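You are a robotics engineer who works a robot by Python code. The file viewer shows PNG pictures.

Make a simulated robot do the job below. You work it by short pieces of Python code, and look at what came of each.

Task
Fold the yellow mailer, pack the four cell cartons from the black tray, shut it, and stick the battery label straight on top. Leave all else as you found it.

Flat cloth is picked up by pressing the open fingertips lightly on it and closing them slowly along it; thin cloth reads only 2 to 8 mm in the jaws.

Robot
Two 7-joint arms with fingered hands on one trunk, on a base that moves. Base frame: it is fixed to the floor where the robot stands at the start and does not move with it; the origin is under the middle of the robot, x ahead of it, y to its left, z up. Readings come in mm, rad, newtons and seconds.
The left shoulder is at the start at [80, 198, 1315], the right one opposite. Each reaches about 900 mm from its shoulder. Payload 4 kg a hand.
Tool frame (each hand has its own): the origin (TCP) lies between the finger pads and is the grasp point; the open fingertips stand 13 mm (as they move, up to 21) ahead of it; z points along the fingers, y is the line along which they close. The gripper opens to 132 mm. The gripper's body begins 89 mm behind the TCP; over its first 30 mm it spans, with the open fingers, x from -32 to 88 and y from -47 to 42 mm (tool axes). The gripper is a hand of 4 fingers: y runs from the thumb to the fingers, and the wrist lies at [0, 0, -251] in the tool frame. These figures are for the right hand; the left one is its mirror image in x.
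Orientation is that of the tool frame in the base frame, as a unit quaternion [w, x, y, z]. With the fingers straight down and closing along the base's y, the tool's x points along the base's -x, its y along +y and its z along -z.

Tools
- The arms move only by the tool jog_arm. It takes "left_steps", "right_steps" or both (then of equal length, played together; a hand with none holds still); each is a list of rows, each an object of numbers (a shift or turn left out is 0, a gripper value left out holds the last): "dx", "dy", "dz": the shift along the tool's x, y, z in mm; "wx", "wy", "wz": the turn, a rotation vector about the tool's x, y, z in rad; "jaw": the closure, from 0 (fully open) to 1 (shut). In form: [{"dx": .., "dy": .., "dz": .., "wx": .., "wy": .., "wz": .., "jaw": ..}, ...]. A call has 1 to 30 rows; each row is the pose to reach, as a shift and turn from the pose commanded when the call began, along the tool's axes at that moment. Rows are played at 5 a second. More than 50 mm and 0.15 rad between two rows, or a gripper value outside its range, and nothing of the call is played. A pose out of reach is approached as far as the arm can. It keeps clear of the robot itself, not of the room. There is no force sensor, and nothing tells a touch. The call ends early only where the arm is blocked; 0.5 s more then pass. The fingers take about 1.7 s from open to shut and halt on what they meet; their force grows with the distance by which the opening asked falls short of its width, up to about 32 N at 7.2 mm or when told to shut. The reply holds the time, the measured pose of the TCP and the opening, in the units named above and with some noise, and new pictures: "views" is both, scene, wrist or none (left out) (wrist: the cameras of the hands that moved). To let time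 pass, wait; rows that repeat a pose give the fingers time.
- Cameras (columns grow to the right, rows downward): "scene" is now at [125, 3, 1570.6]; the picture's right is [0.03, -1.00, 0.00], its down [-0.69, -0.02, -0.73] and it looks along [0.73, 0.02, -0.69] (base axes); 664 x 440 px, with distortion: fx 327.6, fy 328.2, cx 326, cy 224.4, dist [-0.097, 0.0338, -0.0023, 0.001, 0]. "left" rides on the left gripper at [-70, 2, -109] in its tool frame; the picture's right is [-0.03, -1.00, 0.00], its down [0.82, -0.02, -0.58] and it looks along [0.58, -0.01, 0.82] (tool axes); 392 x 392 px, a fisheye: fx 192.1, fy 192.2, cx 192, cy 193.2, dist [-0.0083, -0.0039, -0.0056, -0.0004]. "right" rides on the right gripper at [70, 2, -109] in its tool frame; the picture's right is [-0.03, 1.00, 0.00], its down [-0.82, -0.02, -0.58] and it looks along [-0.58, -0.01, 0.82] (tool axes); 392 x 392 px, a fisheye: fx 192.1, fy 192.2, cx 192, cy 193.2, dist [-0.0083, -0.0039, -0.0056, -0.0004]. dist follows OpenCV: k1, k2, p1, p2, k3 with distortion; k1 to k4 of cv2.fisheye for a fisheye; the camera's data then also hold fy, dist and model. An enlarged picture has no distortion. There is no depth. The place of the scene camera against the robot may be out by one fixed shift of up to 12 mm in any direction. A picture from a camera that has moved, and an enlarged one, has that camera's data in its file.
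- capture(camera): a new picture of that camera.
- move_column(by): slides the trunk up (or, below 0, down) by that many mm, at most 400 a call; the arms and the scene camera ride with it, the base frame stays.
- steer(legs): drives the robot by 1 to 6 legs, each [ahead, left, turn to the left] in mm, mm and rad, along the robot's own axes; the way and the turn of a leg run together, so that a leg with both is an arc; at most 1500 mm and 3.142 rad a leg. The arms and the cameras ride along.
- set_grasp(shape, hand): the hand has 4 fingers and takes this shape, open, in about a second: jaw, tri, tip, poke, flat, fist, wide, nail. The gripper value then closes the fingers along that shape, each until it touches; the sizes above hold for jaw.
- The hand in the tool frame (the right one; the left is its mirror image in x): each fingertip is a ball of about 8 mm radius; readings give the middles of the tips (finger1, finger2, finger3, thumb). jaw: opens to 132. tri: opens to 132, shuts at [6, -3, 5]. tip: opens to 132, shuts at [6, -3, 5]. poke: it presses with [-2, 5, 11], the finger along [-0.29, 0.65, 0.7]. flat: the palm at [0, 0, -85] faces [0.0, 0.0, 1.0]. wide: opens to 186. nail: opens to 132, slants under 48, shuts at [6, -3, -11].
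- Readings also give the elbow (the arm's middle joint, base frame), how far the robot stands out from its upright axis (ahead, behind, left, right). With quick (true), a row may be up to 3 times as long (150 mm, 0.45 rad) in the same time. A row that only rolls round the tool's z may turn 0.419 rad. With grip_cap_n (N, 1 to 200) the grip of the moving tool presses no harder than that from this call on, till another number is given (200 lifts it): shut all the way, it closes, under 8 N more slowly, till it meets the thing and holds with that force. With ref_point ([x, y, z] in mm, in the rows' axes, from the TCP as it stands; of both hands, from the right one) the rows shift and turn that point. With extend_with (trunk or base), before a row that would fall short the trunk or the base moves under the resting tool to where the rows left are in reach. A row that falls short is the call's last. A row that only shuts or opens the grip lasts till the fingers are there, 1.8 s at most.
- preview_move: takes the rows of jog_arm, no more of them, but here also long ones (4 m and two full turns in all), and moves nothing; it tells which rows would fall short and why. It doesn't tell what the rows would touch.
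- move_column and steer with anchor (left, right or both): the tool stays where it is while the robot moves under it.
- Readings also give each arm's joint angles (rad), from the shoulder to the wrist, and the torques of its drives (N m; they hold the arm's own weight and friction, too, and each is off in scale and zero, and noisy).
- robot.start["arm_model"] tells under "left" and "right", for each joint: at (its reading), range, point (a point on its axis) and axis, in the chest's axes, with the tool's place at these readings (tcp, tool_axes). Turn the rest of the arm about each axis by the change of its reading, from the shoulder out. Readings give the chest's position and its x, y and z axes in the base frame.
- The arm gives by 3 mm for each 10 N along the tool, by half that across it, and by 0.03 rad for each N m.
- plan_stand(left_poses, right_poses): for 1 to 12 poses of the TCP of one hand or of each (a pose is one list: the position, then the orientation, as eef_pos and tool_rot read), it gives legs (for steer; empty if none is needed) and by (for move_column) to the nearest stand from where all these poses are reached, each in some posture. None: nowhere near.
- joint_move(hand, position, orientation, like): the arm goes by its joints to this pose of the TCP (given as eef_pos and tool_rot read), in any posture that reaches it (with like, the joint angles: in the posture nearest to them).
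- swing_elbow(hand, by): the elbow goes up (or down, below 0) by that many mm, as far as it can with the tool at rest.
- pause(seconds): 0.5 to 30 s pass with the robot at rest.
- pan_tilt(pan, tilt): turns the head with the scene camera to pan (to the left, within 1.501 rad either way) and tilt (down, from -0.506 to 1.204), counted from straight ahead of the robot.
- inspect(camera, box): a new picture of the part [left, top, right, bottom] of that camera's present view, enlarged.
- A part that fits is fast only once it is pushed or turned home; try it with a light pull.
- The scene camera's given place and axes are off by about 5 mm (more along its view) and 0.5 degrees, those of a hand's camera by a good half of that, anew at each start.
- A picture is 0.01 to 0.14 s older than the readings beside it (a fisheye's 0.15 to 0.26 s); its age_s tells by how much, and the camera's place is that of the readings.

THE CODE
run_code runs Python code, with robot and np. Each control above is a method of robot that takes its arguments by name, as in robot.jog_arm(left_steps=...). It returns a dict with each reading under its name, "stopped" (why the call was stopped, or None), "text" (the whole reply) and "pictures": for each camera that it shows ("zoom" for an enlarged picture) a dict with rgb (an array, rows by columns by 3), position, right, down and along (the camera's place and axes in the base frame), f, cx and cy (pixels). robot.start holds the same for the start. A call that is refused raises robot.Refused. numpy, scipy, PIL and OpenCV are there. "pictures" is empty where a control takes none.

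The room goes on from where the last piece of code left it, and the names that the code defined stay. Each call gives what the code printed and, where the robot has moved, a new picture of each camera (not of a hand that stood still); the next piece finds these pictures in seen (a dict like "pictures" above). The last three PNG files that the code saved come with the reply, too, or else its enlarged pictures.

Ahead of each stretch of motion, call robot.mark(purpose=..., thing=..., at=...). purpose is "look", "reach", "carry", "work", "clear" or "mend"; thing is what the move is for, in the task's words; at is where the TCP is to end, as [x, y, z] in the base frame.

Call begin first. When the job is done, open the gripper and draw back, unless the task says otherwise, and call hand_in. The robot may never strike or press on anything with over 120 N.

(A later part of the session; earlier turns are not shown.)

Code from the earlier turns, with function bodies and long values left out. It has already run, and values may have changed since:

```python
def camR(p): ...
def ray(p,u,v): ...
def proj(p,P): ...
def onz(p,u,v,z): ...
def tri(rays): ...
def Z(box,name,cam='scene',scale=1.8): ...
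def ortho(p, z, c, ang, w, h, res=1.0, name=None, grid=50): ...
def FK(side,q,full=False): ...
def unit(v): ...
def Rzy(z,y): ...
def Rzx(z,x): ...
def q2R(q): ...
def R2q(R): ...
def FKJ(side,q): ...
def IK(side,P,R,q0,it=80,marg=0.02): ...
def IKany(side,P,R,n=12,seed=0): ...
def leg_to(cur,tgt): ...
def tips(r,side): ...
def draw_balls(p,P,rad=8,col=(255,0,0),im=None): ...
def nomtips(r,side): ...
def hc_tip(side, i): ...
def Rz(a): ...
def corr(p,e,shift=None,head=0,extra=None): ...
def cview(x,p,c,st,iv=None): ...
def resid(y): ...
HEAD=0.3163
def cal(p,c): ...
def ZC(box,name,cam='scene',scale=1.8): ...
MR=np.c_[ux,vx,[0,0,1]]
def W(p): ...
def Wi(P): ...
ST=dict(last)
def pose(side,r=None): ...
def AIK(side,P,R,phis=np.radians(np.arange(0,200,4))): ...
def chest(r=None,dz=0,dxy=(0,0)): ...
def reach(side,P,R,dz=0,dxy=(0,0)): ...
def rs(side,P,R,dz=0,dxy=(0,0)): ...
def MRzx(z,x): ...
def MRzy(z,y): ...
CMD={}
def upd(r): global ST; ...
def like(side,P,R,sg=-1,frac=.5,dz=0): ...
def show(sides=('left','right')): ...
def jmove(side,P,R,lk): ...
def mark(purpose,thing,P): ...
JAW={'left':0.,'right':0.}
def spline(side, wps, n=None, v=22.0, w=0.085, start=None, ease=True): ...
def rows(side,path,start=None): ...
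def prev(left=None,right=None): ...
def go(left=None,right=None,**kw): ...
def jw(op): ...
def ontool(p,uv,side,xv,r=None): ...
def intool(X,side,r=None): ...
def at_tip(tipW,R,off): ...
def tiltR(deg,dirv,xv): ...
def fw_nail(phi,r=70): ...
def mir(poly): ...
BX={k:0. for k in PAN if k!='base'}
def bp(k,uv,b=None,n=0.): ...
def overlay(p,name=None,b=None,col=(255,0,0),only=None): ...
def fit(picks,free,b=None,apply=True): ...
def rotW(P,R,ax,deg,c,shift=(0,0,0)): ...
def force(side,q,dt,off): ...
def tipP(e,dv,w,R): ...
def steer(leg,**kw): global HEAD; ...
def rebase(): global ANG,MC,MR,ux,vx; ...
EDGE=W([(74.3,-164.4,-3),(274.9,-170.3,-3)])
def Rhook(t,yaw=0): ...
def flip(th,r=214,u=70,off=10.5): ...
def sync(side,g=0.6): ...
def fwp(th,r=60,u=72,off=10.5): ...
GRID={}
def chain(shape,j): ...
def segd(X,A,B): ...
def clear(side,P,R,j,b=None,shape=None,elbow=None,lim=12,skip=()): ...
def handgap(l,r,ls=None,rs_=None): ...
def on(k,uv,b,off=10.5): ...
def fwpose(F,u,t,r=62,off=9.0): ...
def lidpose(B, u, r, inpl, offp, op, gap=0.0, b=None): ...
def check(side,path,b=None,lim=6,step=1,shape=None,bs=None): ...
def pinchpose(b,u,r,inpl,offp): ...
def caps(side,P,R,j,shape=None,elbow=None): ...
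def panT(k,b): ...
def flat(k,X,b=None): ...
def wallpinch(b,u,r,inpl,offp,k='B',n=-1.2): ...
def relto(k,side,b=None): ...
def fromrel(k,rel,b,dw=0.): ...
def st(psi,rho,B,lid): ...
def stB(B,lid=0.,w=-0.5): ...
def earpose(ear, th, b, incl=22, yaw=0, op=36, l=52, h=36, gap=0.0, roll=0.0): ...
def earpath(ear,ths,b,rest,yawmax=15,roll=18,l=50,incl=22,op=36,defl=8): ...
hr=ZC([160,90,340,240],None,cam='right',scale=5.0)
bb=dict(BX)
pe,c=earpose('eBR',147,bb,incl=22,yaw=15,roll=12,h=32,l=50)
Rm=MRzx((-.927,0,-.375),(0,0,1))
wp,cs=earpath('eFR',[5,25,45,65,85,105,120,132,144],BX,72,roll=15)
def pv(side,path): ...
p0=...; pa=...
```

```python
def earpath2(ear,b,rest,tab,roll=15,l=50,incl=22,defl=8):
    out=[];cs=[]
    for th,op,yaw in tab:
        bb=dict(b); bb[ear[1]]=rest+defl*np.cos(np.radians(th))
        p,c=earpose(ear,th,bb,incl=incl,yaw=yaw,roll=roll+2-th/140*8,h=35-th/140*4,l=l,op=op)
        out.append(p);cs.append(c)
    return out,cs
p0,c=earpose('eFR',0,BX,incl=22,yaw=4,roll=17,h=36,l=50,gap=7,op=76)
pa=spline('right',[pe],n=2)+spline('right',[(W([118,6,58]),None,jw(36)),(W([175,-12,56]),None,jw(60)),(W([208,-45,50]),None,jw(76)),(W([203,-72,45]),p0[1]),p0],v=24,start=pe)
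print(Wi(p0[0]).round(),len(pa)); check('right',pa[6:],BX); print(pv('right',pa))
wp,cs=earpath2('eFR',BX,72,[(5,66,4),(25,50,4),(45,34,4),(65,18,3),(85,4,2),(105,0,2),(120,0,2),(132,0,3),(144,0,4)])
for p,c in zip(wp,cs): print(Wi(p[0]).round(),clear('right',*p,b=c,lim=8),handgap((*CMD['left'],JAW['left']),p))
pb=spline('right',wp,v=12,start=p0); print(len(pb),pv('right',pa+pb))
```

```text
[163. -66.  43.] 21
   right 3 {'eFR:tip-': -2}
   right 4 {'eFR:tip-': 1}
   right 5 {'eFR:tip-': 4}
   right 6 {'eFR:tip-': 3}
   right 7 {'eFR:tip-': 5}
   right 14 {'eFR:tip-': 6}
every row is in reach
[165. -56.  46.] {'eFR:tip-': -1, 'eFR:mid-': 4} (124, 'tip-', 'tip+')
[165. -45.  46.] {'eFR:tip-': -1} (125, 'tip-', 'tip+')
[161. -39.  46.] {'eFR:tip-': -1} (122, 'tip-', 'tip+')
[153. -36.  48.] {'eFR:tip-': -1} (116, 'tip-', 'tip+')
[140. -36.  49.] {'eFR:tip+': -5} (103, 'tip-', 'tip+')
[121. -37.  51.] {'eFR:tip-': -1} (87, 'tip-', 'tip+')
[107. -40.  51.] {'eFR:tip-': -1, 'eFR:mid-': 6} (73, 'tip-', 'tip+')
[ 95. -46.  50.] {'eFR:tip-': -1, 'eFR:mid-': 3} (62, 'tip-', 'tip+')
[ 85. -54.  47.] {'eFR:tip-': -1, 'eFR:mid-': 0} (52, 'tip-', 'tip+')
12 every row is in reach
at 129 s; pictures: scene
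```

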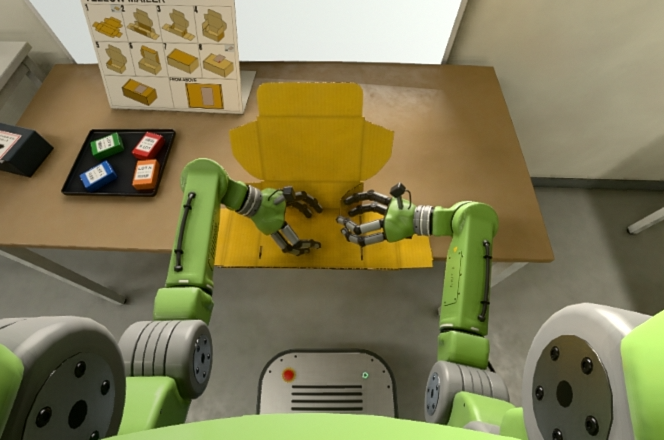

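```python
pa=spline('right',[pe],n=2)+spline('right',[(W([118,6,58]),None,jw(36)),(W([180,-8,56]),None,jw(60)),(W([218,-40,52]),None,jw(76)),(W([210,-70,46]),p0[1]),p0],v=24,start=pe)
print(len(pa)); check('right',pa[6:],BX); print(pv('right',pa))
wp,cs=earpath2('eFR',BX,72,[(5,66,4),(25,52,4),(45,38,4),(65,26,4),(85,16,4),(105,8,4),(120,6,6),(132,6,8),(145,6,10)],roll=12)
for p,c in zip(wp,cs): print(Wi(p[0]).round(),clear('right',*p,b=c,lim=8),handgap((*CMD['left'],JAW['left']),p))
pb=spline('right',wp,v=12,start=p0); print(len(pb),pv('right',pa+pb))
```

```text
22
   right 15 {'eFR:tip-': 6}
every row is in reach
[165. -54.  44.] {'eFR:tip-': -1, 'eFR:mid-': 4} (124, 'tip-', 'tip+')
[166. -44.  45.] {'eFR:tip-': -1} (126, 'tip-', 'tip+')
[162. -38.  45.] {'eFR:tip-': -1} (124, 'tip-', 'tip+')
[153. -32.  47.] {'eFR:tip-': -1} (116, 'tip-', 'tip+')
[139. -30.  50.] {'eFR:tip-': -1, 'eBR:tip+': 8, 'eBR:mid+': 6} (104, 'tip-', 'tip+')
[121. -33.  51.] {'eFR:tip-': -1, 'eBR:mid+': 4} (87, 'tip-', 'tip+')
[105. -37.  51.] {'eFR:tip-': -1, 'eFR:mid-': 8, 'eBR:prox+': 1} (72, 'tip-', 'tip+')
[ 94. -43.  50.] {'eFR:tip-': -1, 'eFR:mid-': 5, 'eBR:prox+': 5} (60, 'tip-', 'tip+')
[ 83. -51.  46.] {'eFR:tip-': -1, 'eFR:mid-': 2} (48, 'tip-', 'tip+')
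12 every row is in reach
at 129 s; pictures: scene
```

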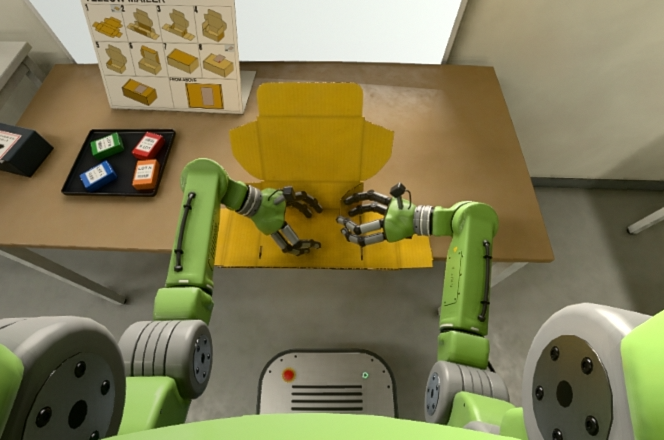

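```python
mark('reach','front-right ear of the mailer',p0[0]); go(right=pa); show(['right'])
sc=ZC([175,80,465,330],None,scale=2.0); overlay(sc,'a.png')
```

```text
right tcp [162.9 -65.5  43.3] err [-0.1  0.2  0.3] rot [ 5. -5.  3.] open 74.3 q [0.52, -0.62, 1.36, 0.6, 2.1, -2.62, 0.32] tq [0.94, 5.29, 8.32, 4.51, 0.77, 0.41, 0.08]
   tips [[143.6, -28.5, 70.1], [156.4, -16.9, 38.0], [173.1, -103.8, 13.2], [160.5, -114.9, 44.5]]
at 134 s; pictures: scene, right, a.png
```

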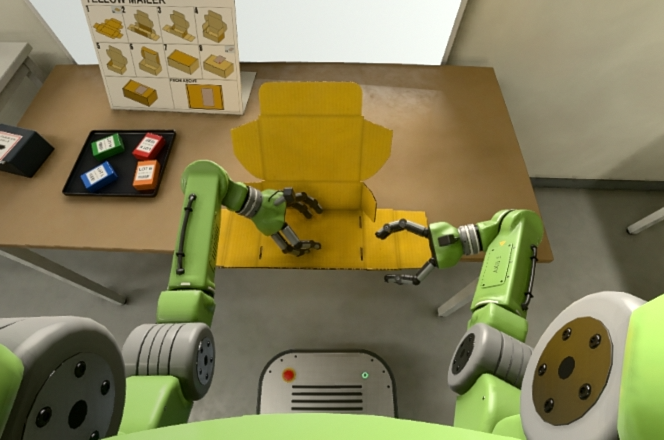

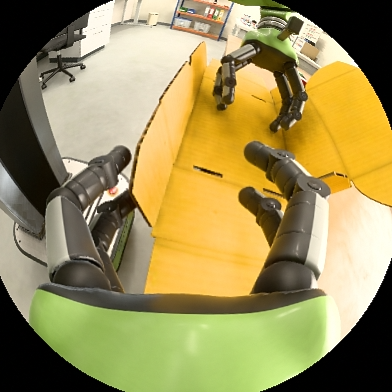

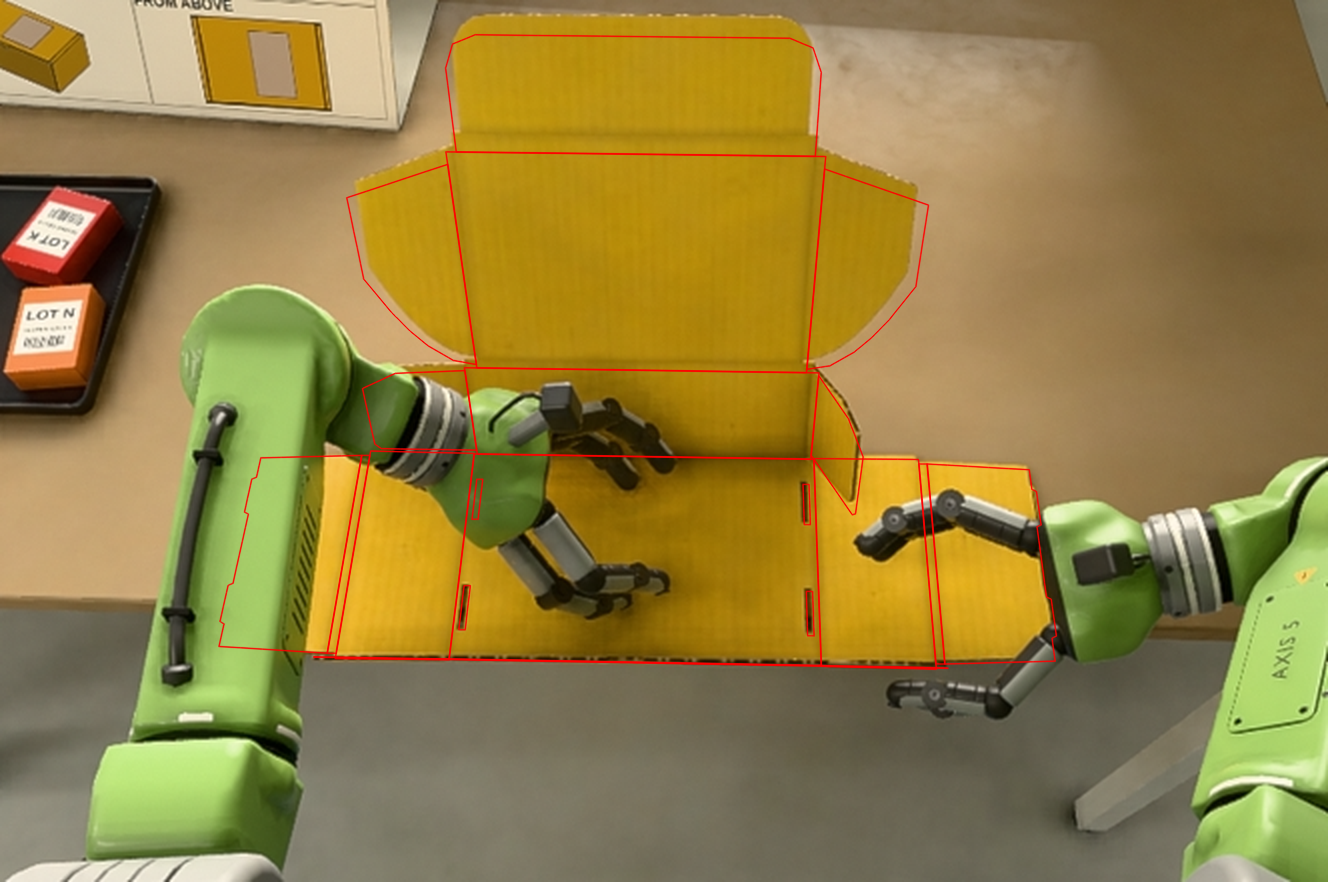

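```python
fit([(sc,'lid',(-110,299),np.array([453,132])),(sc,'lid',(110,299),np.array([819,135])),(sc,'B',(118.3,149.3),np.array([819,367])),(sc,'eBR',(190,84),np.array([856,497])),(sc,'eBR',(165.5,144),np.array([850,404]))],['B','lid','eBR'])
wp,cs=earpath2('eFR',BX,74,[(5,66,4),(25,52,4),(45,38,4),(65,26,4),(85,16,4),(105,8,4),(120,6,6),(132,6,8),(144,6,10)],roll=12)
pb=spline('right',wp,v=11); 
for p,c in zip(wp,cs): print(Wi(p[0]).round(),clear('right',*p,b=c,lim=8))
mark('work','front-right ear of the mailer',wp[-1][0]); go(right=pb); show()
sc=ZC([175,80,465,330],None,scale=2.0); overlay(sc,'a.png',cs[-1])
```

```text
{'B': 59.5, 'lid': -0.6, 'eBR': 69.2} res [3, 0, 2, 2, -2, -2, 2, 4, -2, -2]
[165. -54.  45.] {'eFR:tip-': -1, 'eFR:mid-': 4}
[165. -42.  45.] {'eFR:tip-': -1}
[162. -36.  45.] {'eFR:tip-': -1}
[153. -31.  46.] {'eFR:tip-': -1}
[139. -28.  49.] {'eFR:tip-': -1, 'eBR:mid+': 6}
[121. -31.  50.] {'eFR:tip-': -1, 'eBR:mid+': 4}
[106. -35.  50.] {'eFR:tip-': -1, 'eFR:mid-': 8, 'eBR:prox+': 2}
[ 94. -41.  49.] {'eFR:tip-': -1, 'eFR:mid-': 5, 'eBR:prox+': 6}
[ 84. -49.  46.] {'eFR:tip-': -1, 'eFR:mid-': 2}
left tcp [-2.9  2.  27. ] err [-0.6 -1.2  7. ] rot [-1.  3. -7.] open 72.1 q [0.05, -0.57, 1.35, 0.78, 1.45, -1.98, 0.58] tq [-1.62, 3.72, 9.56, 2.77, -0.65, 0.08, -0.12]
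   tips [[13.2, 44.4, 36.2], [-11.1, 44.3, 10.2], [-12.1, -45.7, 10.6], [12.7, -41.1, 36.7]]
right tcp [ 86.6 -44.8  45.9] err [2.6 3.8 0. ] rot [ 14. -10.   7.] open 20.1 q [0.26, -0.56, 1.31, 0.62, 1.96, -2.36, 0.41] tq [-1.61, 5.86, 8.08, 4.04, 1.96, 0.9, 0.3]
   tips [[77.6, -42.9, 62.7], [91.1, -33.5, 30.2], [96.0, -43.6, 30.1], [82.0, -59.0, 60.5]]
at 137 s; pictures: scene, right, a.png
```

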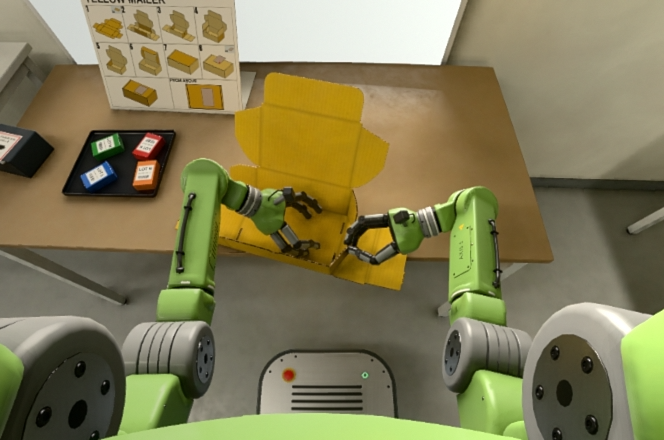

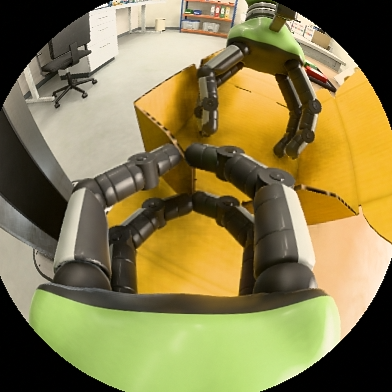

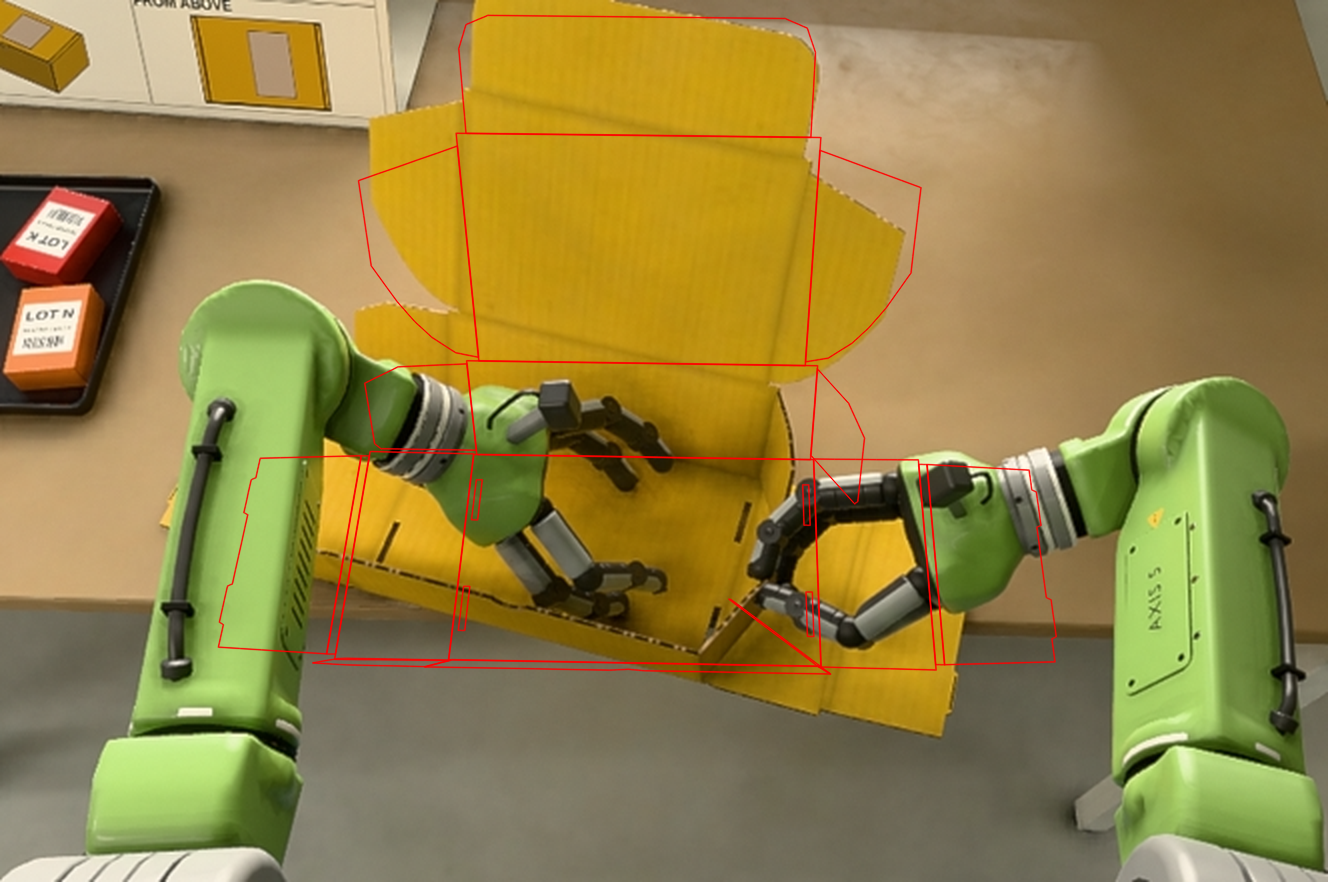

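```python
b=dict(BX); b.update(u=-50,v=0,yaw=-15,F=100,eFR=60)
pk=[(sc,'base',(114.4,56),np.array([748,504])),(sc,'base',(114.4,25),np.array([738,541])),(sc,'base',(114.4,-25),np.array([716,608])),(sc,'base',(-114.4,-25),np.array([397,523])),(sc,'base',(-114.4,-56),np.array([381,561])),
(sc,'oR',(194.5,-77.6),np.array([818,714])),(sc,'iR',(271.7,-70.7),np.array([942,736])),(sc,'F',(118.3,-149),np.array([699,654])),(sc,'lid',(-110,299),np.array([467,88])),(sc,'lid',(110,299),np.array([812,162])),(sc,'B',(118.3,149.3),np.array([780,386])),(sc,'eFR',(190,-131.3),np.array([757,585]))]
fit(pk,['u','v','yaw','F','B','lid','eFR'],b=b)
overlay(sc,'a.png')
z=ZC([310,200,420,290],'b.png',scale=2.0)
hr=ZC([100,40,330,270],None,cam='right',scale=3.0); overlay(hr,'c.png')
print([flat('eFR',t).round() for t in tips(ST,'right')]); print([flat('base',t).round() for t in tips(ST,'left')])
print(clear('left',*pose('left'),JAW['left']))
```

```text
{'u': -53.5, 'v': 8.3, 'yaw': -14.5, 'F': 80.8, 'B': 56.9, 'lid': 3.5, 'eFR': 70.2} res [0, 0, -2, 2, 1, 0, -1, -1, -3, 1, -1, 1, -2, 3, -2, 7, -1, 0, 1, -1, 1, 0, 9, -14]
[array([ 191., -129.,    3.]), array([201., -95.,  -4.]), array([195., -96., -14.]), array([ 180., -129.,   -9.])]
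[array([55., 52., 36.]), array([32., 45., 10.]), array([ 54., -42.,  11.]), array([ 76., -31.,  37.])]
{'base:tip+': 3, 'table:tip+': 5}
at 137 s; pictures: a.png, b.png, c.png
```

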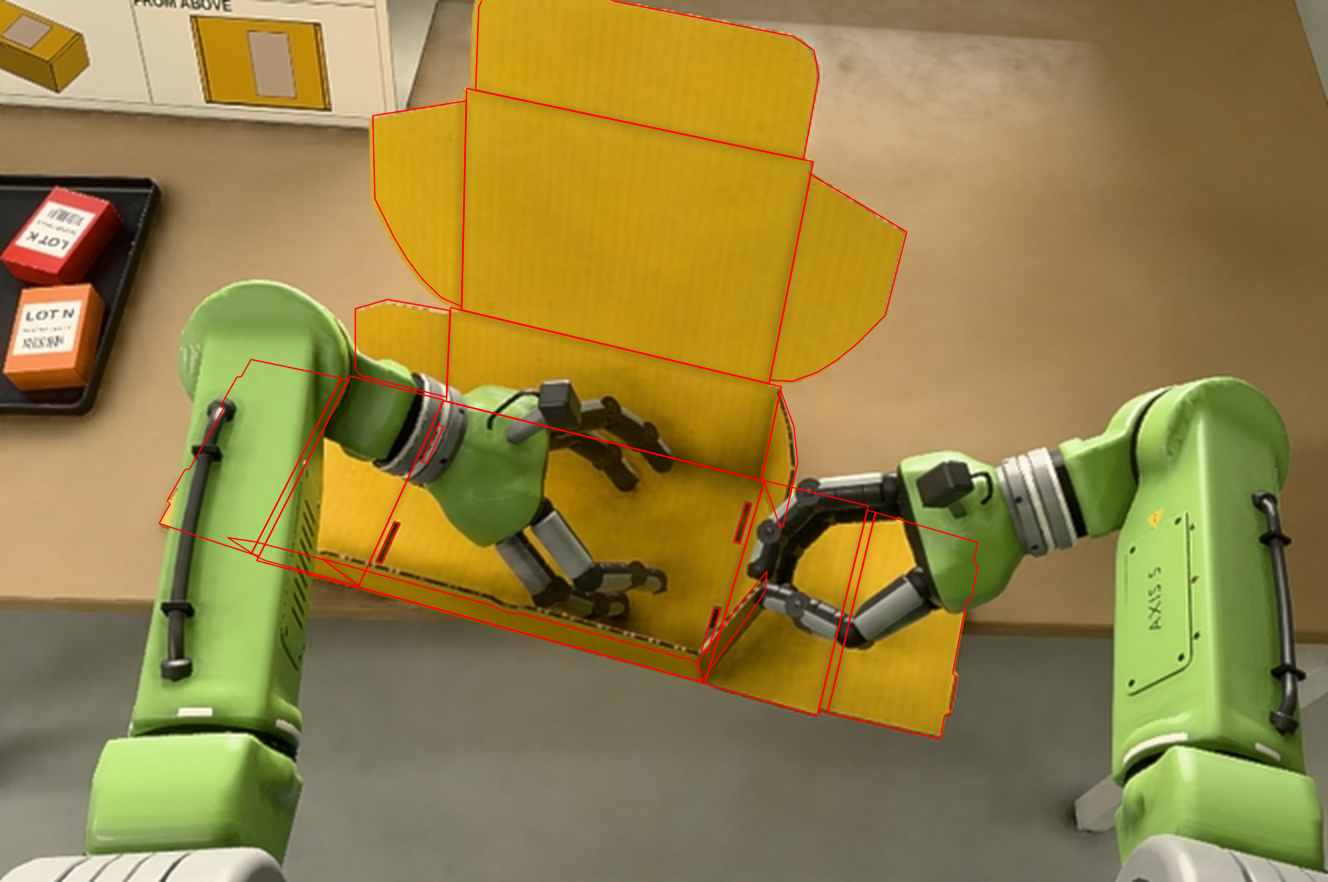

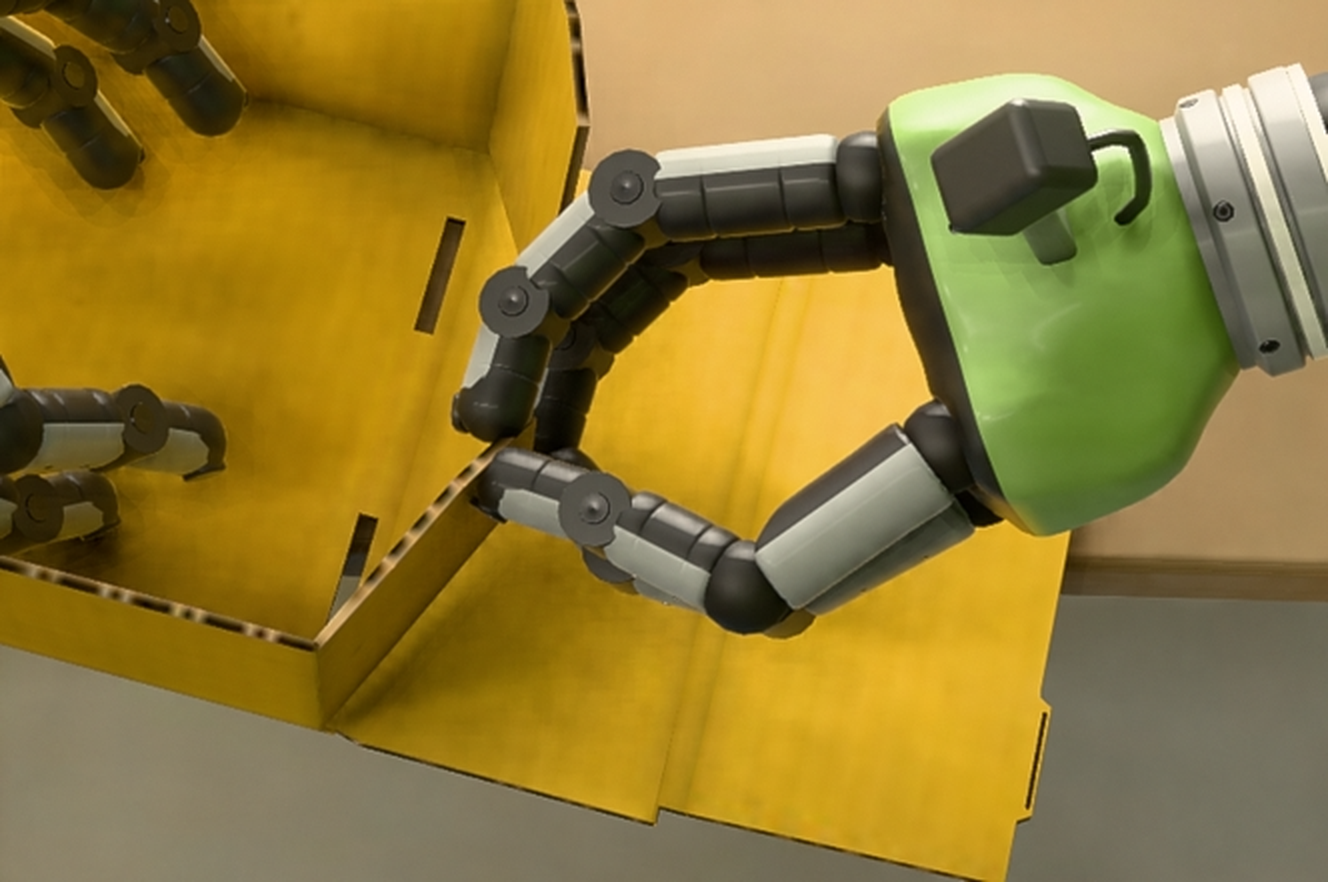

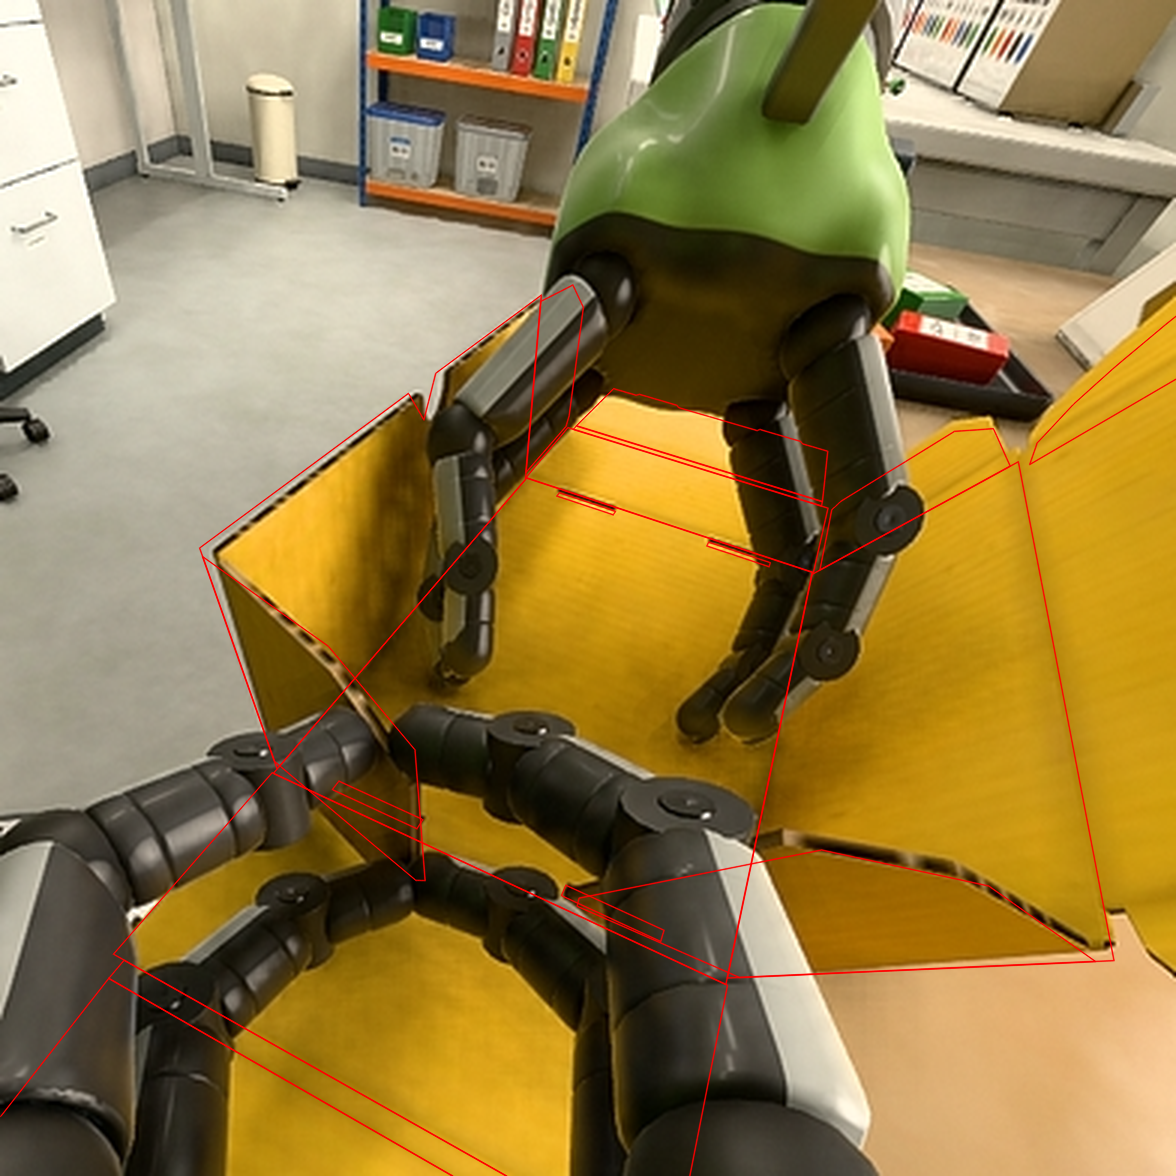

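```python
BX.update(F=82.5,eFR=70)
def Bw(p,b=None):   # box frame -> base frame
    R,t=panT('base',b or BX); return W(np.array(p,float)@R.T+t)
def BR(z,x,b=None):
    R,t=panT('base',b or BX); return MRzx(R@np.array(z,float),R@np.array(x,float))
def sidepose(s,phi,psi,alpha,op,Rr=58,v=-40,b=None,gap=0.,cam=-1,split=0.5):
    S='R' if s>0 else 'L'; side='right' if s>0 else 'left'
    c=dict(b or BX); c['o'+S]=phi; c['s'+S]=psi*split; c['i'+S]=psi*(1-split)
    a=np.radians(alpha); R=BR((-s*np.cos(a),0,-np.sin(a)),(0,cam*s,0),c)
    inn=MR@panT('base',c)[0]@np.array([-s*np.sin(a),0,np.cos(a)])
    off=inn*(8+op/2)+R[:,2]*5.3
    Rk,t=panT('i'+S,c); n=MR@Rk[:,2]
    P=W(bp('i'+S,(s*(200.3+Rr-6),v),c,-9.2))-off
    for it in range(12):
        X=W(GRID['i'+S]@Rk.T+t); cs=[x for x in caps(side,P,R,jw(op)) if x[0][-1]==('+' if R[:,1]@inn>0 else '-')]
        d=min(segd(X,A,B).min()-r-1.2 for _,A,B,r in cs)
        if d>-0.7: break
        P=P+n*max(d,-3)
    return (P-n*gap,R,jw(op)),c
TAB=[(0,0,12,50),(20,0,18,50),(45,0,28,52),(70,0,38,55),(90,0,46,58),(90,30,54,58),(90,60,60,58),(90,90,66,56),(90,120,78,42),(90,150,88,20),(90,180,90,8)]
for cam in(-1,1):
  print('cam',cam)
  for t in TAB:
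    p,c=sidepose(1,*t,cam=cam); c.update(eFR=90 if t[0]>60 else 70,eBR=90 if t[0]>60 else 70)
    print(t,flat('base',p[0]).round(),clear('right',*p,b=c,lim=6) if cam<0 else '')
    for d in((0,0),(-100,0)):
        dd=(Rz(HEAD)@np.array([*d,0]))[:2]
        print('      ',d,rs('right',p[0],p[1],dxy=dd).split('|')[1])
print([ (j['range']) for j in robot.start['arm_model']['right']['joints']] if 'joints' in robot.start['arm_model']['right'] else robot.start['arm_model']['right'])
```

```text
cam -1
(0, 0, 12, 50) [264. -40. -58.] {'iR:tip+': 4, 'iR:mid+': 0}
       (0, 0)  n6 q1 0.8 q5 1.9..2.2 q6 -2.6..-2.3 q7 -1.6..-1.0
       (-100, 0)  n4 q1 0.5 q5 1.9..2.0 q6 -2.1..-2.0 q7 -1.6..-1.3
(20, 0, 18, 50) [267. -40.  -4.] {'iR:tip+': 2, 'iR:mid+': 0}
       (0, 0)  n7 q1 0.8 q5 1.8..2.3 q6 -2.7..-2.3 q7 -1.5..-0.8
       (-100, 0)  n8 q1 0.5 q5 1.8..2.0 q6 -2.2..-2.0 q7 -1.5..-1.0
(45, 0, 28, 52) [245. -40.  55.] {'iR:tip+': 2, 'iR:mid+': 0}
       (0, 0)  n6 q1 0.7 q5 1.9..2.3 q6 -2.7..-2.3 q7 -1.1..-0.5
       (-100, 0)  n6 q1 0.4 q5 1.7..1.9 q6 -2.2..-2.0 q7 -1.1..-0.7
(70, 0, 38, 55) [201. -40.  96.] {'iR:tip+': 0, 'iR:mid+': 1}
       (0, 0)  n6 q1 0.4 q5 1.7..2.0 q6 -2.5..-2.2 q7 -0.8..-0.3
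       (-100, 0)  n7 q1 0.2 q5 1.5..1.7 q6 -2.2..-1.8 q7 -0.9..-0.4
(90, 0, 46, 58) [161. -40. 110.] {'iR:tip+': 0, 'iR:mid+': 5}
       (0, 0)  n6 q1 0.1 q5 1.4..1.7 q6 -2.4..-2.0 q7 -0.6..-0.1
       (-100, 0)  n7 q1 -0.0 q5 1.3..1.6 q6 -2.3..-1.8 q7 -0.7..-0.1
(90, 30, 54, 58) [135. -40. 112.] {'iR:tip+': 0}
       (0, 0)  n6 q1 -0.1 q5 1.2..1.6 q6 -2.5..-2.0 q7 -0.4..0.1
       (-100, 0)  n7 q1 -0.2 q5 1.1..1.5 q6 -2.4..-1.8 q7 -0.5..0.1
(90, 60, 60, 58) [112. -40. 100.] {'iR:tip+': 0}
       (0, 0)  n8 q1 -0.3 q5 1.1..1.5 q6 -2.6..-1.9 q7 -0.3..0.3
       (-100, 0)  n7 q1 -0.3 q5 1.0..1.4 q6 -2.4..-1.8 q7 -0.4..0.2
(90, 90, 66, 56) [ 99. -40.  78.] {'eFR:tip-': 2, 'oR:tip-': -1, 'iR:tip+': 0}
       (0, 0)  n7 q1 -0.4 q5 0.9..1.4 q6 -2.5..-1.9 q7 -0.3..0.3
       (-100, 0)  n7 q1 -0.4 q5 0.9..1.3 q6 -2.4..-1.8 q7 -0.4..0.1
(90, 120, 78, 42) [ 95. -40.  59.] {'eFR:tip-': -7, 'eFR:mid-': 5, 'oR:tip-': -7, 'oR:mid-': 2, 'iR:tip+': 0}
       (0, 0)  n6 q1 -0.5 q5 0.8..1.3 q6 -2.7..-2.0 q7 -0.1..0.4
       (-100, 0)  n7 q1 -0.5 q5 0.7..1.2 q6 -2.5..-1.9 q7 -0.2..0.3
(90, 150, 88, 20) [ 98. -40.  40.] {'eFR:tip-': -8, 'eFR:mid-': -2, 'oR:tip-': -8, 'oR:mid-': -5, 'sR:mid-': 5, 'iR:tip+': 0}
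       (0, 0)  n5 q1 -0.6 q5 0.8..1.1 q6 -2.7..-2.1 q7 0.0..0.4
       (-100, 0)  n7 q1 -0.5 q5 0.6..1.1 q6 -2.7..-1.9 q7 -0.1..0.4
(90, 180, 90, 8) [117. -40.  27.] {'eFR:tip-': 0, 'oR:tip-': -2, 'iR:tip+': 0}
       (0, 0)  n5 q1 -0.6 q5 0.8..1.2 q6 -2.7..-2.2 q7 0.0..0.5
       (-100, 0)  n8 q1 -0.5 q5 0.6..1.2 q6 -2.7..-1.9 q7 -0.2..0.4
cam 1
(0, 0, 12, 50) [264. -40. -58.] 
       (0, 0)  n6 q1 0.8 q5 1.9..2.2 q6 -2.6..-2.3 q7 1.5..2.1
       (-100, 0)  n4 q1 0.5 q5 1.9..2.0 q6 -2.1..-2.0 q7 1.5..1.8
(20, 0, 18, 50) [267. -40.  -4.] 
       (0, 0)  n7 q1 0.8 q5 1.8..2.3 q6 -2.7..-2.3 q7 1.6..2.4
       (-100, 0)  n8 q1 0.5 q5 1.8..2.0 q6 -2.2..-2.0 q7 1.7..2.2
(45, 0, 28, 52) [245. -40.  55.] 
       (0, 0)  n6 q1 0.7 q5 1.9..2.3 q6 -2.7..-2.3 q7 2.1..2.7
       (-100, 0)  n6 q1 0.4 q5 1.7..1.9 q6 -2.2..-2.0 q7 2.0..2.4
(70, 0, 38, 55) [201. -40.  96.] 
       (0, 0)  n6 q1 0.4 q5 1.7..2.0 q6 -2.5..-2.2 q7 2.3..2.9
       (-100, 0)  n7 q1 0.2 q5 1.5..1.7 q6 -2.2..-1.8 q7 2.2..2.8
(90, 0, 46, 58) [161. -40. 110.] 
       (0, 0)  n5 q1 0.1 q5 1.4..1.7 q6 -2.3..-2.0 q7 2.5..2.9
       (-100, 0)  n6 q1 -0.0 q5 1.3..1.5 q6 -2.2..-1.8 q7 2.5..2.9
(90, 30, 54, 58) [135. -40. 112.] 
       (0, 0)  n4 q1 -0.1 q5 1.2..1.4 q6 -2.2..-2.0 q7 2.7..3.0
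       (-100, 0)  n5 q1 -0.2 q5 1.1..1.3 q6 -2.2..-1.8 q7 2.7..3.0
(90, 60, 60, 58) [112. -40. 100.] 
       (0, 0)  n6 q1 -0.3 q5 1.1..1.5 q6 -2.6..-1.9 q7 -3.0..3.0
       (-100, 0)  n5 q1 -0.3 q5 1.0..1.4 q6 -2.4..-1.8 q7 -3.0..3.0
(90, 90, 66, 56) [ 99. -40.  78.] 
       (0, 0)  n4 q1 -0.4 q5 0.9..1.4 q6 -2.5..-1.9 q7 -3.0..2.9
       (-100, 0)  n5 q1 -0.4 q5 0.9..1.3 q6 -2.4..-1.8 q7 -3.0..3.0
(90, 120, 78, 42) [ 95. -40.  59.] 
       (0, 0)  n3 q1 -0.5 q5 1.1..1.3 q6 -2.7..-2.4 q7 -3.0..-2.7
       (-100, 0)  n3 q1 -0.5 q5 0.7..1.2 q6 -2.5..-1.9 q7 -2.9..3.0
(90, 150, 88, 20) [ 98. -40.  40.] 
       (0, 0)  n3 q1 -0.6 q5 0.9..1.1 q6 -2.7..-2.4 q7 -3.0..-2.7
       (-100, 0)  n2 q1 -0.5 q5 1.0..1.1 q6 -2.7..-2.5 q7 -2.9..-2.8
(90, 180, 90, 8) [117. -40.  27.] 
       (0, 0)  n3 q1 -0.6 q5 0.9..1.2 q6 -2.7..-2.4 q7 -2.9..-2.7
       (-100, 0)  n3 q1 -0.5 q5 0.6..1.2 q6 -2.7..-1.9 q7 -2.9..3.0
{'at': [-0.07802, -1.03987, 1.63817, 1.46206, 1.84708, 2.8599, 0.35413], 'range': [[-1.8675, 1.8675], [-1.15192, 2.16421], [-0.45379, 1.65806], [0.03491, 2.56563], [-2.86234, 2.86234], [-2.86234, 2.86234], [-3.00197, 3.00197]], 'point': [[79.0, -198.0, 100.2], [79.0, -197.9, 0.1], [-65.3, -209.2, -85.0], [58.8, -199.5, -203.4], [161.6, -191.4, -189.2], [344.1, -177.2, -91.5], [344.1, -177.2, -161.5]], 'axis': [[0.0007, 0.0003, -1.0], [0.0779, -0.997, -0.0002], [0.0779, -0.997, -0.0002], [0.0779, -0.997, -0.0002], [0.8795, 0.0686, 0.471], [0.8127, 0.3004, -0.4993], [0.001, 0.0004, -1.0]], 'slides': [False, False, False, False, False, False, False], 'tcp': [344.3, -177.1, -342.8], 'tool_axes': [[-1.0, 0.0001, -0.0009], [0.0001, 1.0, 0.0004], [0.001, 0.0004, -1.0]]}
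at 137 s; pictures: none, as the robot has not moved
```

```python
BX['eBR']=70
LP=at_tip(flat('base',Bw((0,0,0)))*0+Wi(Bw((-25,0,3.5))),BR((.72,0,-.69),(0,0,-1)),(18,0,5.3)); LR=BR((.72,0,-.69),(0,0,-1))
print(flat('base',LP),[Wi(LP+LR@np.array([x,y,5.3])).round() for x in(-18,18) for y in(-44,44)], rs('left',LP,LR), rs('left',LP,LR,dxy=(Rz(HEAD)@np.array([-100,0,0]))[:2]))
print(flat('base',pose('right')[0]).round(),(panT('base',BX)[0].T@MR.T@pose('right')[1]).round(2))
dd=(Rz(HEAD)@np.array([-100,0,0]))[:2]
for th,op,yaw in[(68,44,0),(68,44,-10),(85,40,-10),(85,30,-10),(85,30,-20),(95,20,-10),(95,14,-5),(105,6,-5),(120,0,0),(132,0,5),(142,0,10)]:
    bb=dict(BX);bb['F']=78
    p,c=earpose('eFR',th,bb,incl=22,yaw=yaw,roll=8,h=32,l=47,op=op)
    T=[flat('eFR',p[0]+p[1]@np.array([x,8+op/2,5.3]),c).round() for x in(-18,18)]
    print(th,op,yaw,flat('base',p[0]).round(),clear('right',*p,b=c,lim=10),T,handgap((LP,LR,JAW['left']),p)[0],rs('right',p[0],p[1],dxy=dd).split('|')[1])
```

```text
[-16.4  -0.   20.2] [array([-65., -34.,  29.]), array([-43.,  51.,  29.]), array([-89., -28.,   3.]), array([-67.,  57.,   3.])] n2 q1 0.2 q5 2.8..2.8 q6 2.6..2.7 q7 1.7..1.8 | n7 q1 0.2 q5 1.4..2.0 q6 -2.7..-2.1 q7 0.2..1.0 none | n5 q1 0.2 q5 1.5..1.8 q6 -2.5..-2.2 q7 0.2..0.7
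[149. -16.  46.] [[-0.3 -0.5 -0.8]
 [-0.3  0.9 -0.4]
 [ 0.9  0.1 -0.4]]
68 44 0 [154. -17.  45.] {'eFR:tip-': -1, 'eBR:tip+': 8} [array([221., -87.,   3.]), array([ 218., -120.,   16.])] 130  n8 q1 0.2 q5 1.7..1.7 q6 -1.8..-1.6 q7 0.0..0.6
68 44 -10 [160. -18.  45.] {'eFR:tip-': -1} [array([224., -87.,  -8.]), array([ 222., -120.,    6.])] 131  n7 q1 0.2 q5 1.6..1.7 q6 -1.6..-1.4 q7 0.1..0.5
85 40 -10 [147. -12.  46.] {'eFR:tip-': -1, 'eBR:tip+': 5} [array([220., -88., -25.]), array([ 223., -121.,  -11.])] 119  n7 q1 0.1 q5 1.6..1.7 q6 -1.5..-1.3 q7 0.1..0.5
85 30 -10 [146. -17.  46.] {'eFR:tip-': -1} [array([210., -88., -25.]), array([ 213., -121.,  -11.])] 119  n7 q1 0.1 q5 1.6..1.7 q6 -1.5..-1.3 q7 0.1..0.5
85 30 -20 [150. -19.  46.] {'eFR:tip-': -1} [array([207., -89., -33.]), array([ 213., -121.,  -19.])] 119  n8 q1 0.1 q5 1.4..1.6 q6 -1.3..-1.1 q7 0.0..0.6
95 20 -10 [137. -19.  46.] {'eFR:tip-': -1} [array([198., -89., -30.]), array([ 203., -122.,  -17.])] 111  n7 q1 0.1 q5 1.6..1.7 q6 -1.5..-1.3 q7 0.1..0.5
95 14 -5 [135. -22.  45.] {'eFR:tip-': -1} [array([193., -90., -26.]), array([ 197., -123.,  -13.])] 111  n7 q1 0.1 q5 1.6..1.7 q6 -1.6..-1.4 q7 0.1..0.5
105 6 -5 [126. -24.  45.] {'eFR:tip-': -1, 'eFR:mid-': 8} [array([183., -90., -28.]), array([ 190., -123.,  -16.])] 102  n7 q1 0.1 q5 1.6..1.7 q6 -1.6..-1.4 q7 0.1..0.5
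120 0 0 [112. -28.  44.] {'eFR:tip-': -1, 'eFR:mid-': 5, 'eBR:prox+': 7} [array([175., -91., -27.]), array([ 184., -124.,  -16.])] 89  n7 q1 0.0 q5 1.6..1.7 q6 -1.6..-1.5 q7 0.1..0.6
132 0 5 [101. -32.  43.] {'eFR:tip-': -1, 'eFR:mid-': 3, 'eBR:prox+': 3} [array([174., -90., -27.]), array([ 183., -124.,  -18.])] 79  n7 q1 0.0 q5 1.7..1.7 q6 -1.7..-1.5 q7 -0.0..0.5
142 0 10 [ 92. -36.  42.] {'eFR:tip-': -1, 'eFR:mid-': 1, 'eBR:prox+': 4} [array([173., -90., -27.]), array([ 182., -124.,  -19.])] 69  n7 q1 -0.0 q5 1.7..1.7 q6 -1.8..-1.6 q7 0.0..0.5
at 137 s; pictures: none, as the robot has not moved
```

```python
P,R=CMD['left']; up=np.array([0,0,1.])
pl=spline('left',[(P+up*13,R),((P+LP)/2+up*16,None),(LP+up*11,LR),(LP,LR)],v=14)
print(len(pl)); check('left',pl,lim=4); print(pv('left',pl))
def earpath3(ear,b,tab,roll=8,l=47,incl=22,h=32):
    out=[];cs=[]
    for th,op,yaw,wall in tab:
        bb=dict(b); bb[ear[1]]=wall
        p,c=earpose(ear,th,bb,incl=incl,yaw=yaw,roll=roll,h=h,l=l,op=op); out.append(p);cs.append(c)
    return out,cs
wp,cs=earpath3('eFR',BX,[(64,44,4,80),(85,38,-6,80),(96,22,-8,79),(106,8,-5,78)])
pb=spline('right',[(CMD['right'][0]+MR@np.array([3,4,0.]),None,jw(40))]+wp,v=10); print(len(pb),pv('right',pb))
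```

```text
9
   left 8 {'base:tip+': -4, 'table:tip+': -2}
every row is in reach
13 every row is in reach
at 137 s; pictures: scene
```

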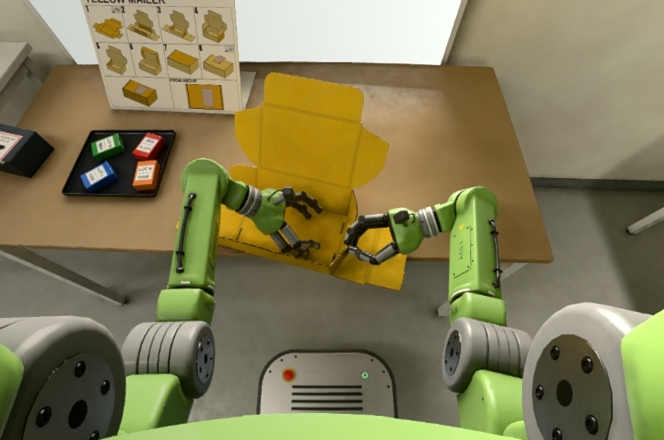

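```python
pl=spline('left',[(P+up*13,R),((P+LP)/2+up*16,None),(LP+up*10,LR)],v=14)+spline('left',[(LP,LR)],n=2,start=(LP+up*10,LR,JAW['left']))
mark('mend','base of the mailer',LP); go(left=pl); show()
sc=ZC([175,80,465,330],None,scale=2.0); overlay(sc,'a.png')
```

```text
left tcp [-70.   13.2  25.9] err [-0.7  0.8  5.7] rot [ 4.  6. -5.] open 71.4 q [0.18, -0.27, 1.27, 0.5, 1.61, -2.35, 0.48] tq [-0.32, 6.68, 10.49, 2.67, -1.3, -0.73, -0.07]
   tips [[-43.8, 50.2, 35.1], [-67.8, 57.0, 9.7], [-90.3, -28.2, 9.8], [-65.5, -32.5, 35.4]]
right tcp [ 85.6 -47.5  44.8] err [ 1.6  1.1 -1.1] rot [ 8. -6.  0.] open 7.9 q [0.25, -0.56, 1.31, 0.62, 1.96, -2.35, 0.41] tq [0.64, 6.95, 8.84, 4.35, 1.32, 0.47, 0.19]
   tips [[75.4, -44.7, 60.8], [89.5, -40.7, 27.7], [91.4, -48.6, 27.9], [77.7, -60.3, 59.9]]
at 140 s; pictures: scene, right, left, a.png
```

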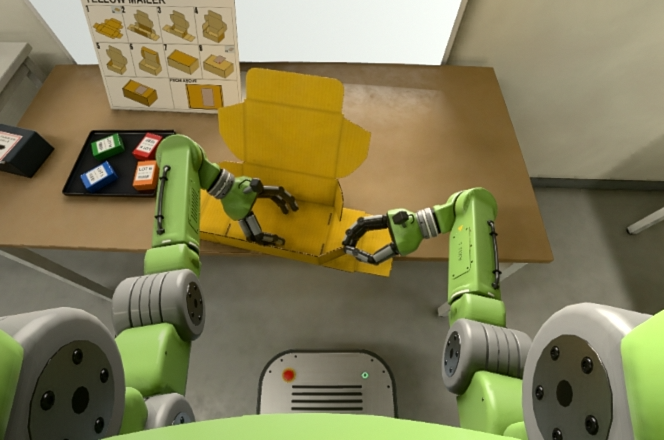

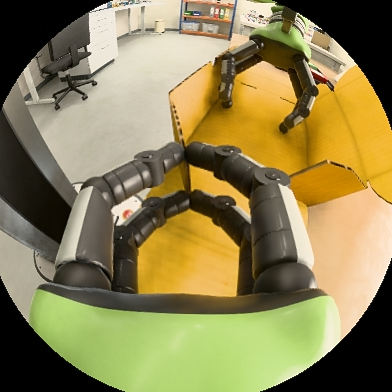

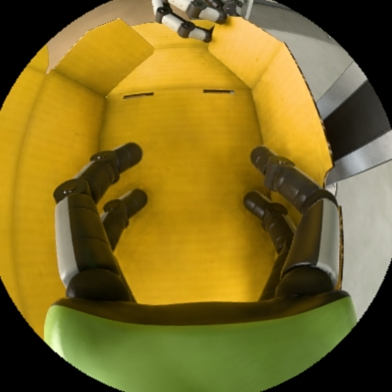

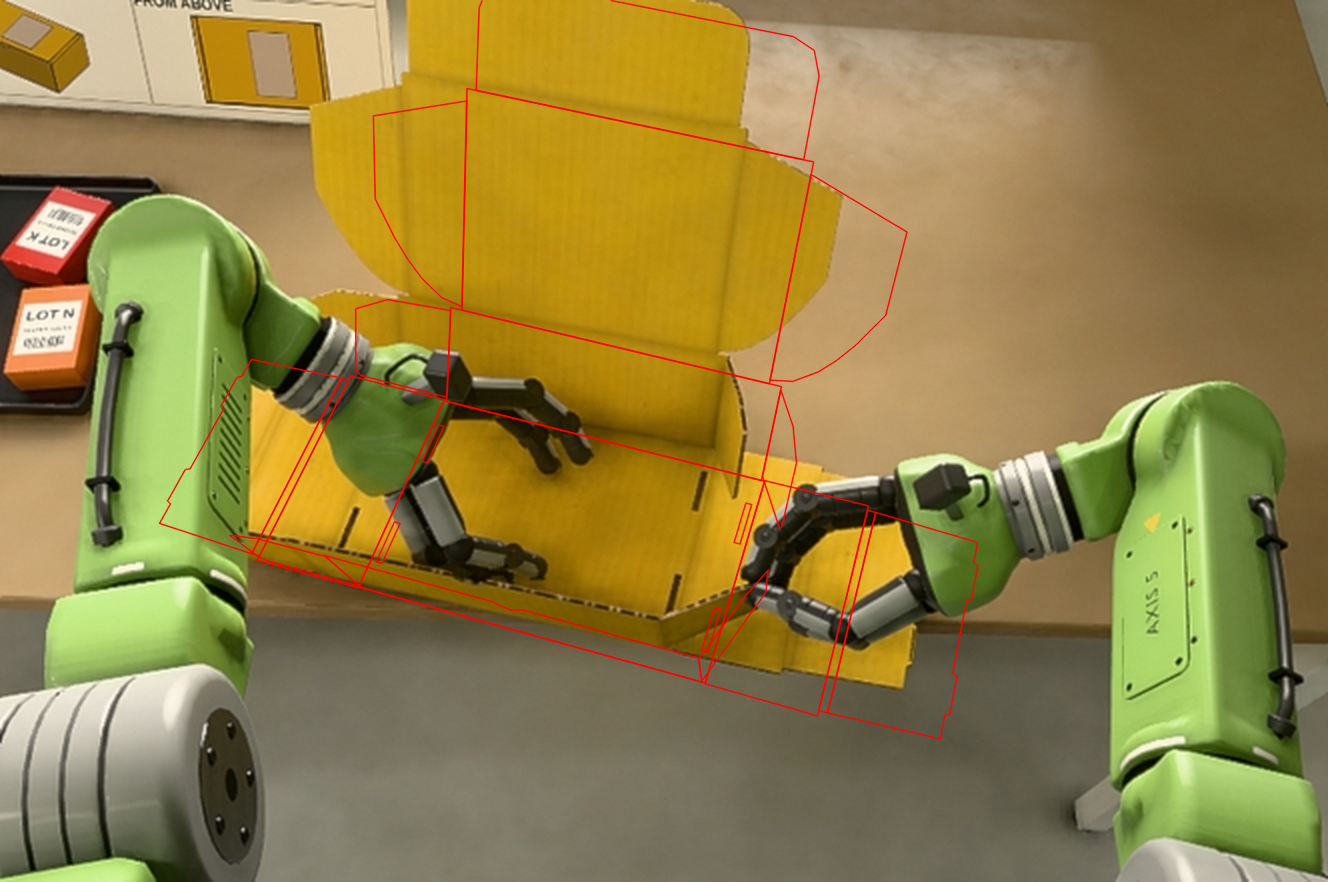

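```python
b=dict(BX); b.update(u=-90,v=28,yaw=-12,F=82,eFR=35)
pk=[(sc,'base',(114.4,56),np.array([704,471])),(sc,'base',(114.4,25),np.array([695,510])),(sc,'base',(114.4,-25),np.array([678,575])),(sc,'base',(-114.4,-25),np.array([357,508])),(sc,'base',(-114.4,-56),np.array([341,547])),
(sc,'oR',(194.5,-77.6),np.array([780,674])),(sc,'iR',(271.7,-70.7),np.array([903,688])),(sc,'F',(118.3,-149),np.array([661,618])),(sc,'lid',(-110,299),np.array([402,72])),(sc,'lid',(110,299),np.array([747,129])),(sc,'B',(118.3,149.3),np.array([728,355])),(sc,'eFR',(165.5,-144),np.array([722,596])),(sc,'eBR',(190,84),np.array([735,497]))]
fit(pk,['u','v','yaw','F','B','lid','eFR','eBR'],b=b)
overlay(sc,'a.png')
print([flat('eFR',t).round() for t in tips(ST,'right')]); print([flat('base',t).round() for t in tips(ST,'left')])
print('left tip corners',bp('iL',(-274.7,53)),bp('iL',(-271.7,70.7)))
print('tray',[Wi(onz(sc,*q,743+18)).round() for q in((158,180),(88,410))])
print('edge in box',[flat('base',e).round() for e in EDGE])
hr=ZC([100,40,330,270],None,cam='right',scale=3.0); overlay(hr,'c.png')
```

```text
{'u': -83.3, 'v': 25.8, 'yaw': -11.3, 'F': 81.1, 'B': 60.9, 'lid': -1.5, 'eFR': 37.1, 'eBR': 70.0} res [0, 1, -1, 0, -1, 0, -1, -1, -1, 0, 0, -1, -2, 1, -3, 4, -1, -1, 0, 0, 0, 1, 9, -4, 0, -1]
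[array([ 188., -131.,    7.]), array([199., -97.,   0.]), array([197., -98.,  -8.]), array([ 183., -132.,   -8.])]
[array([34., 32., 35.]), array([ 9., 34., 10.]), array([  4., -54.,  10.]), array([ 29., -54.,  35.])]
left tip corners [-342.2  131.8    0. ] [-335.8  148.6    0. ]
tray [array([-399.,  301.,   18.]), array([-396.,   86.,   18.])]
edge in box [array([165., -45.,  -3.]), array([362.,  -6.,  -3.])]
at 140 s; pictures: a.png, c.png
```

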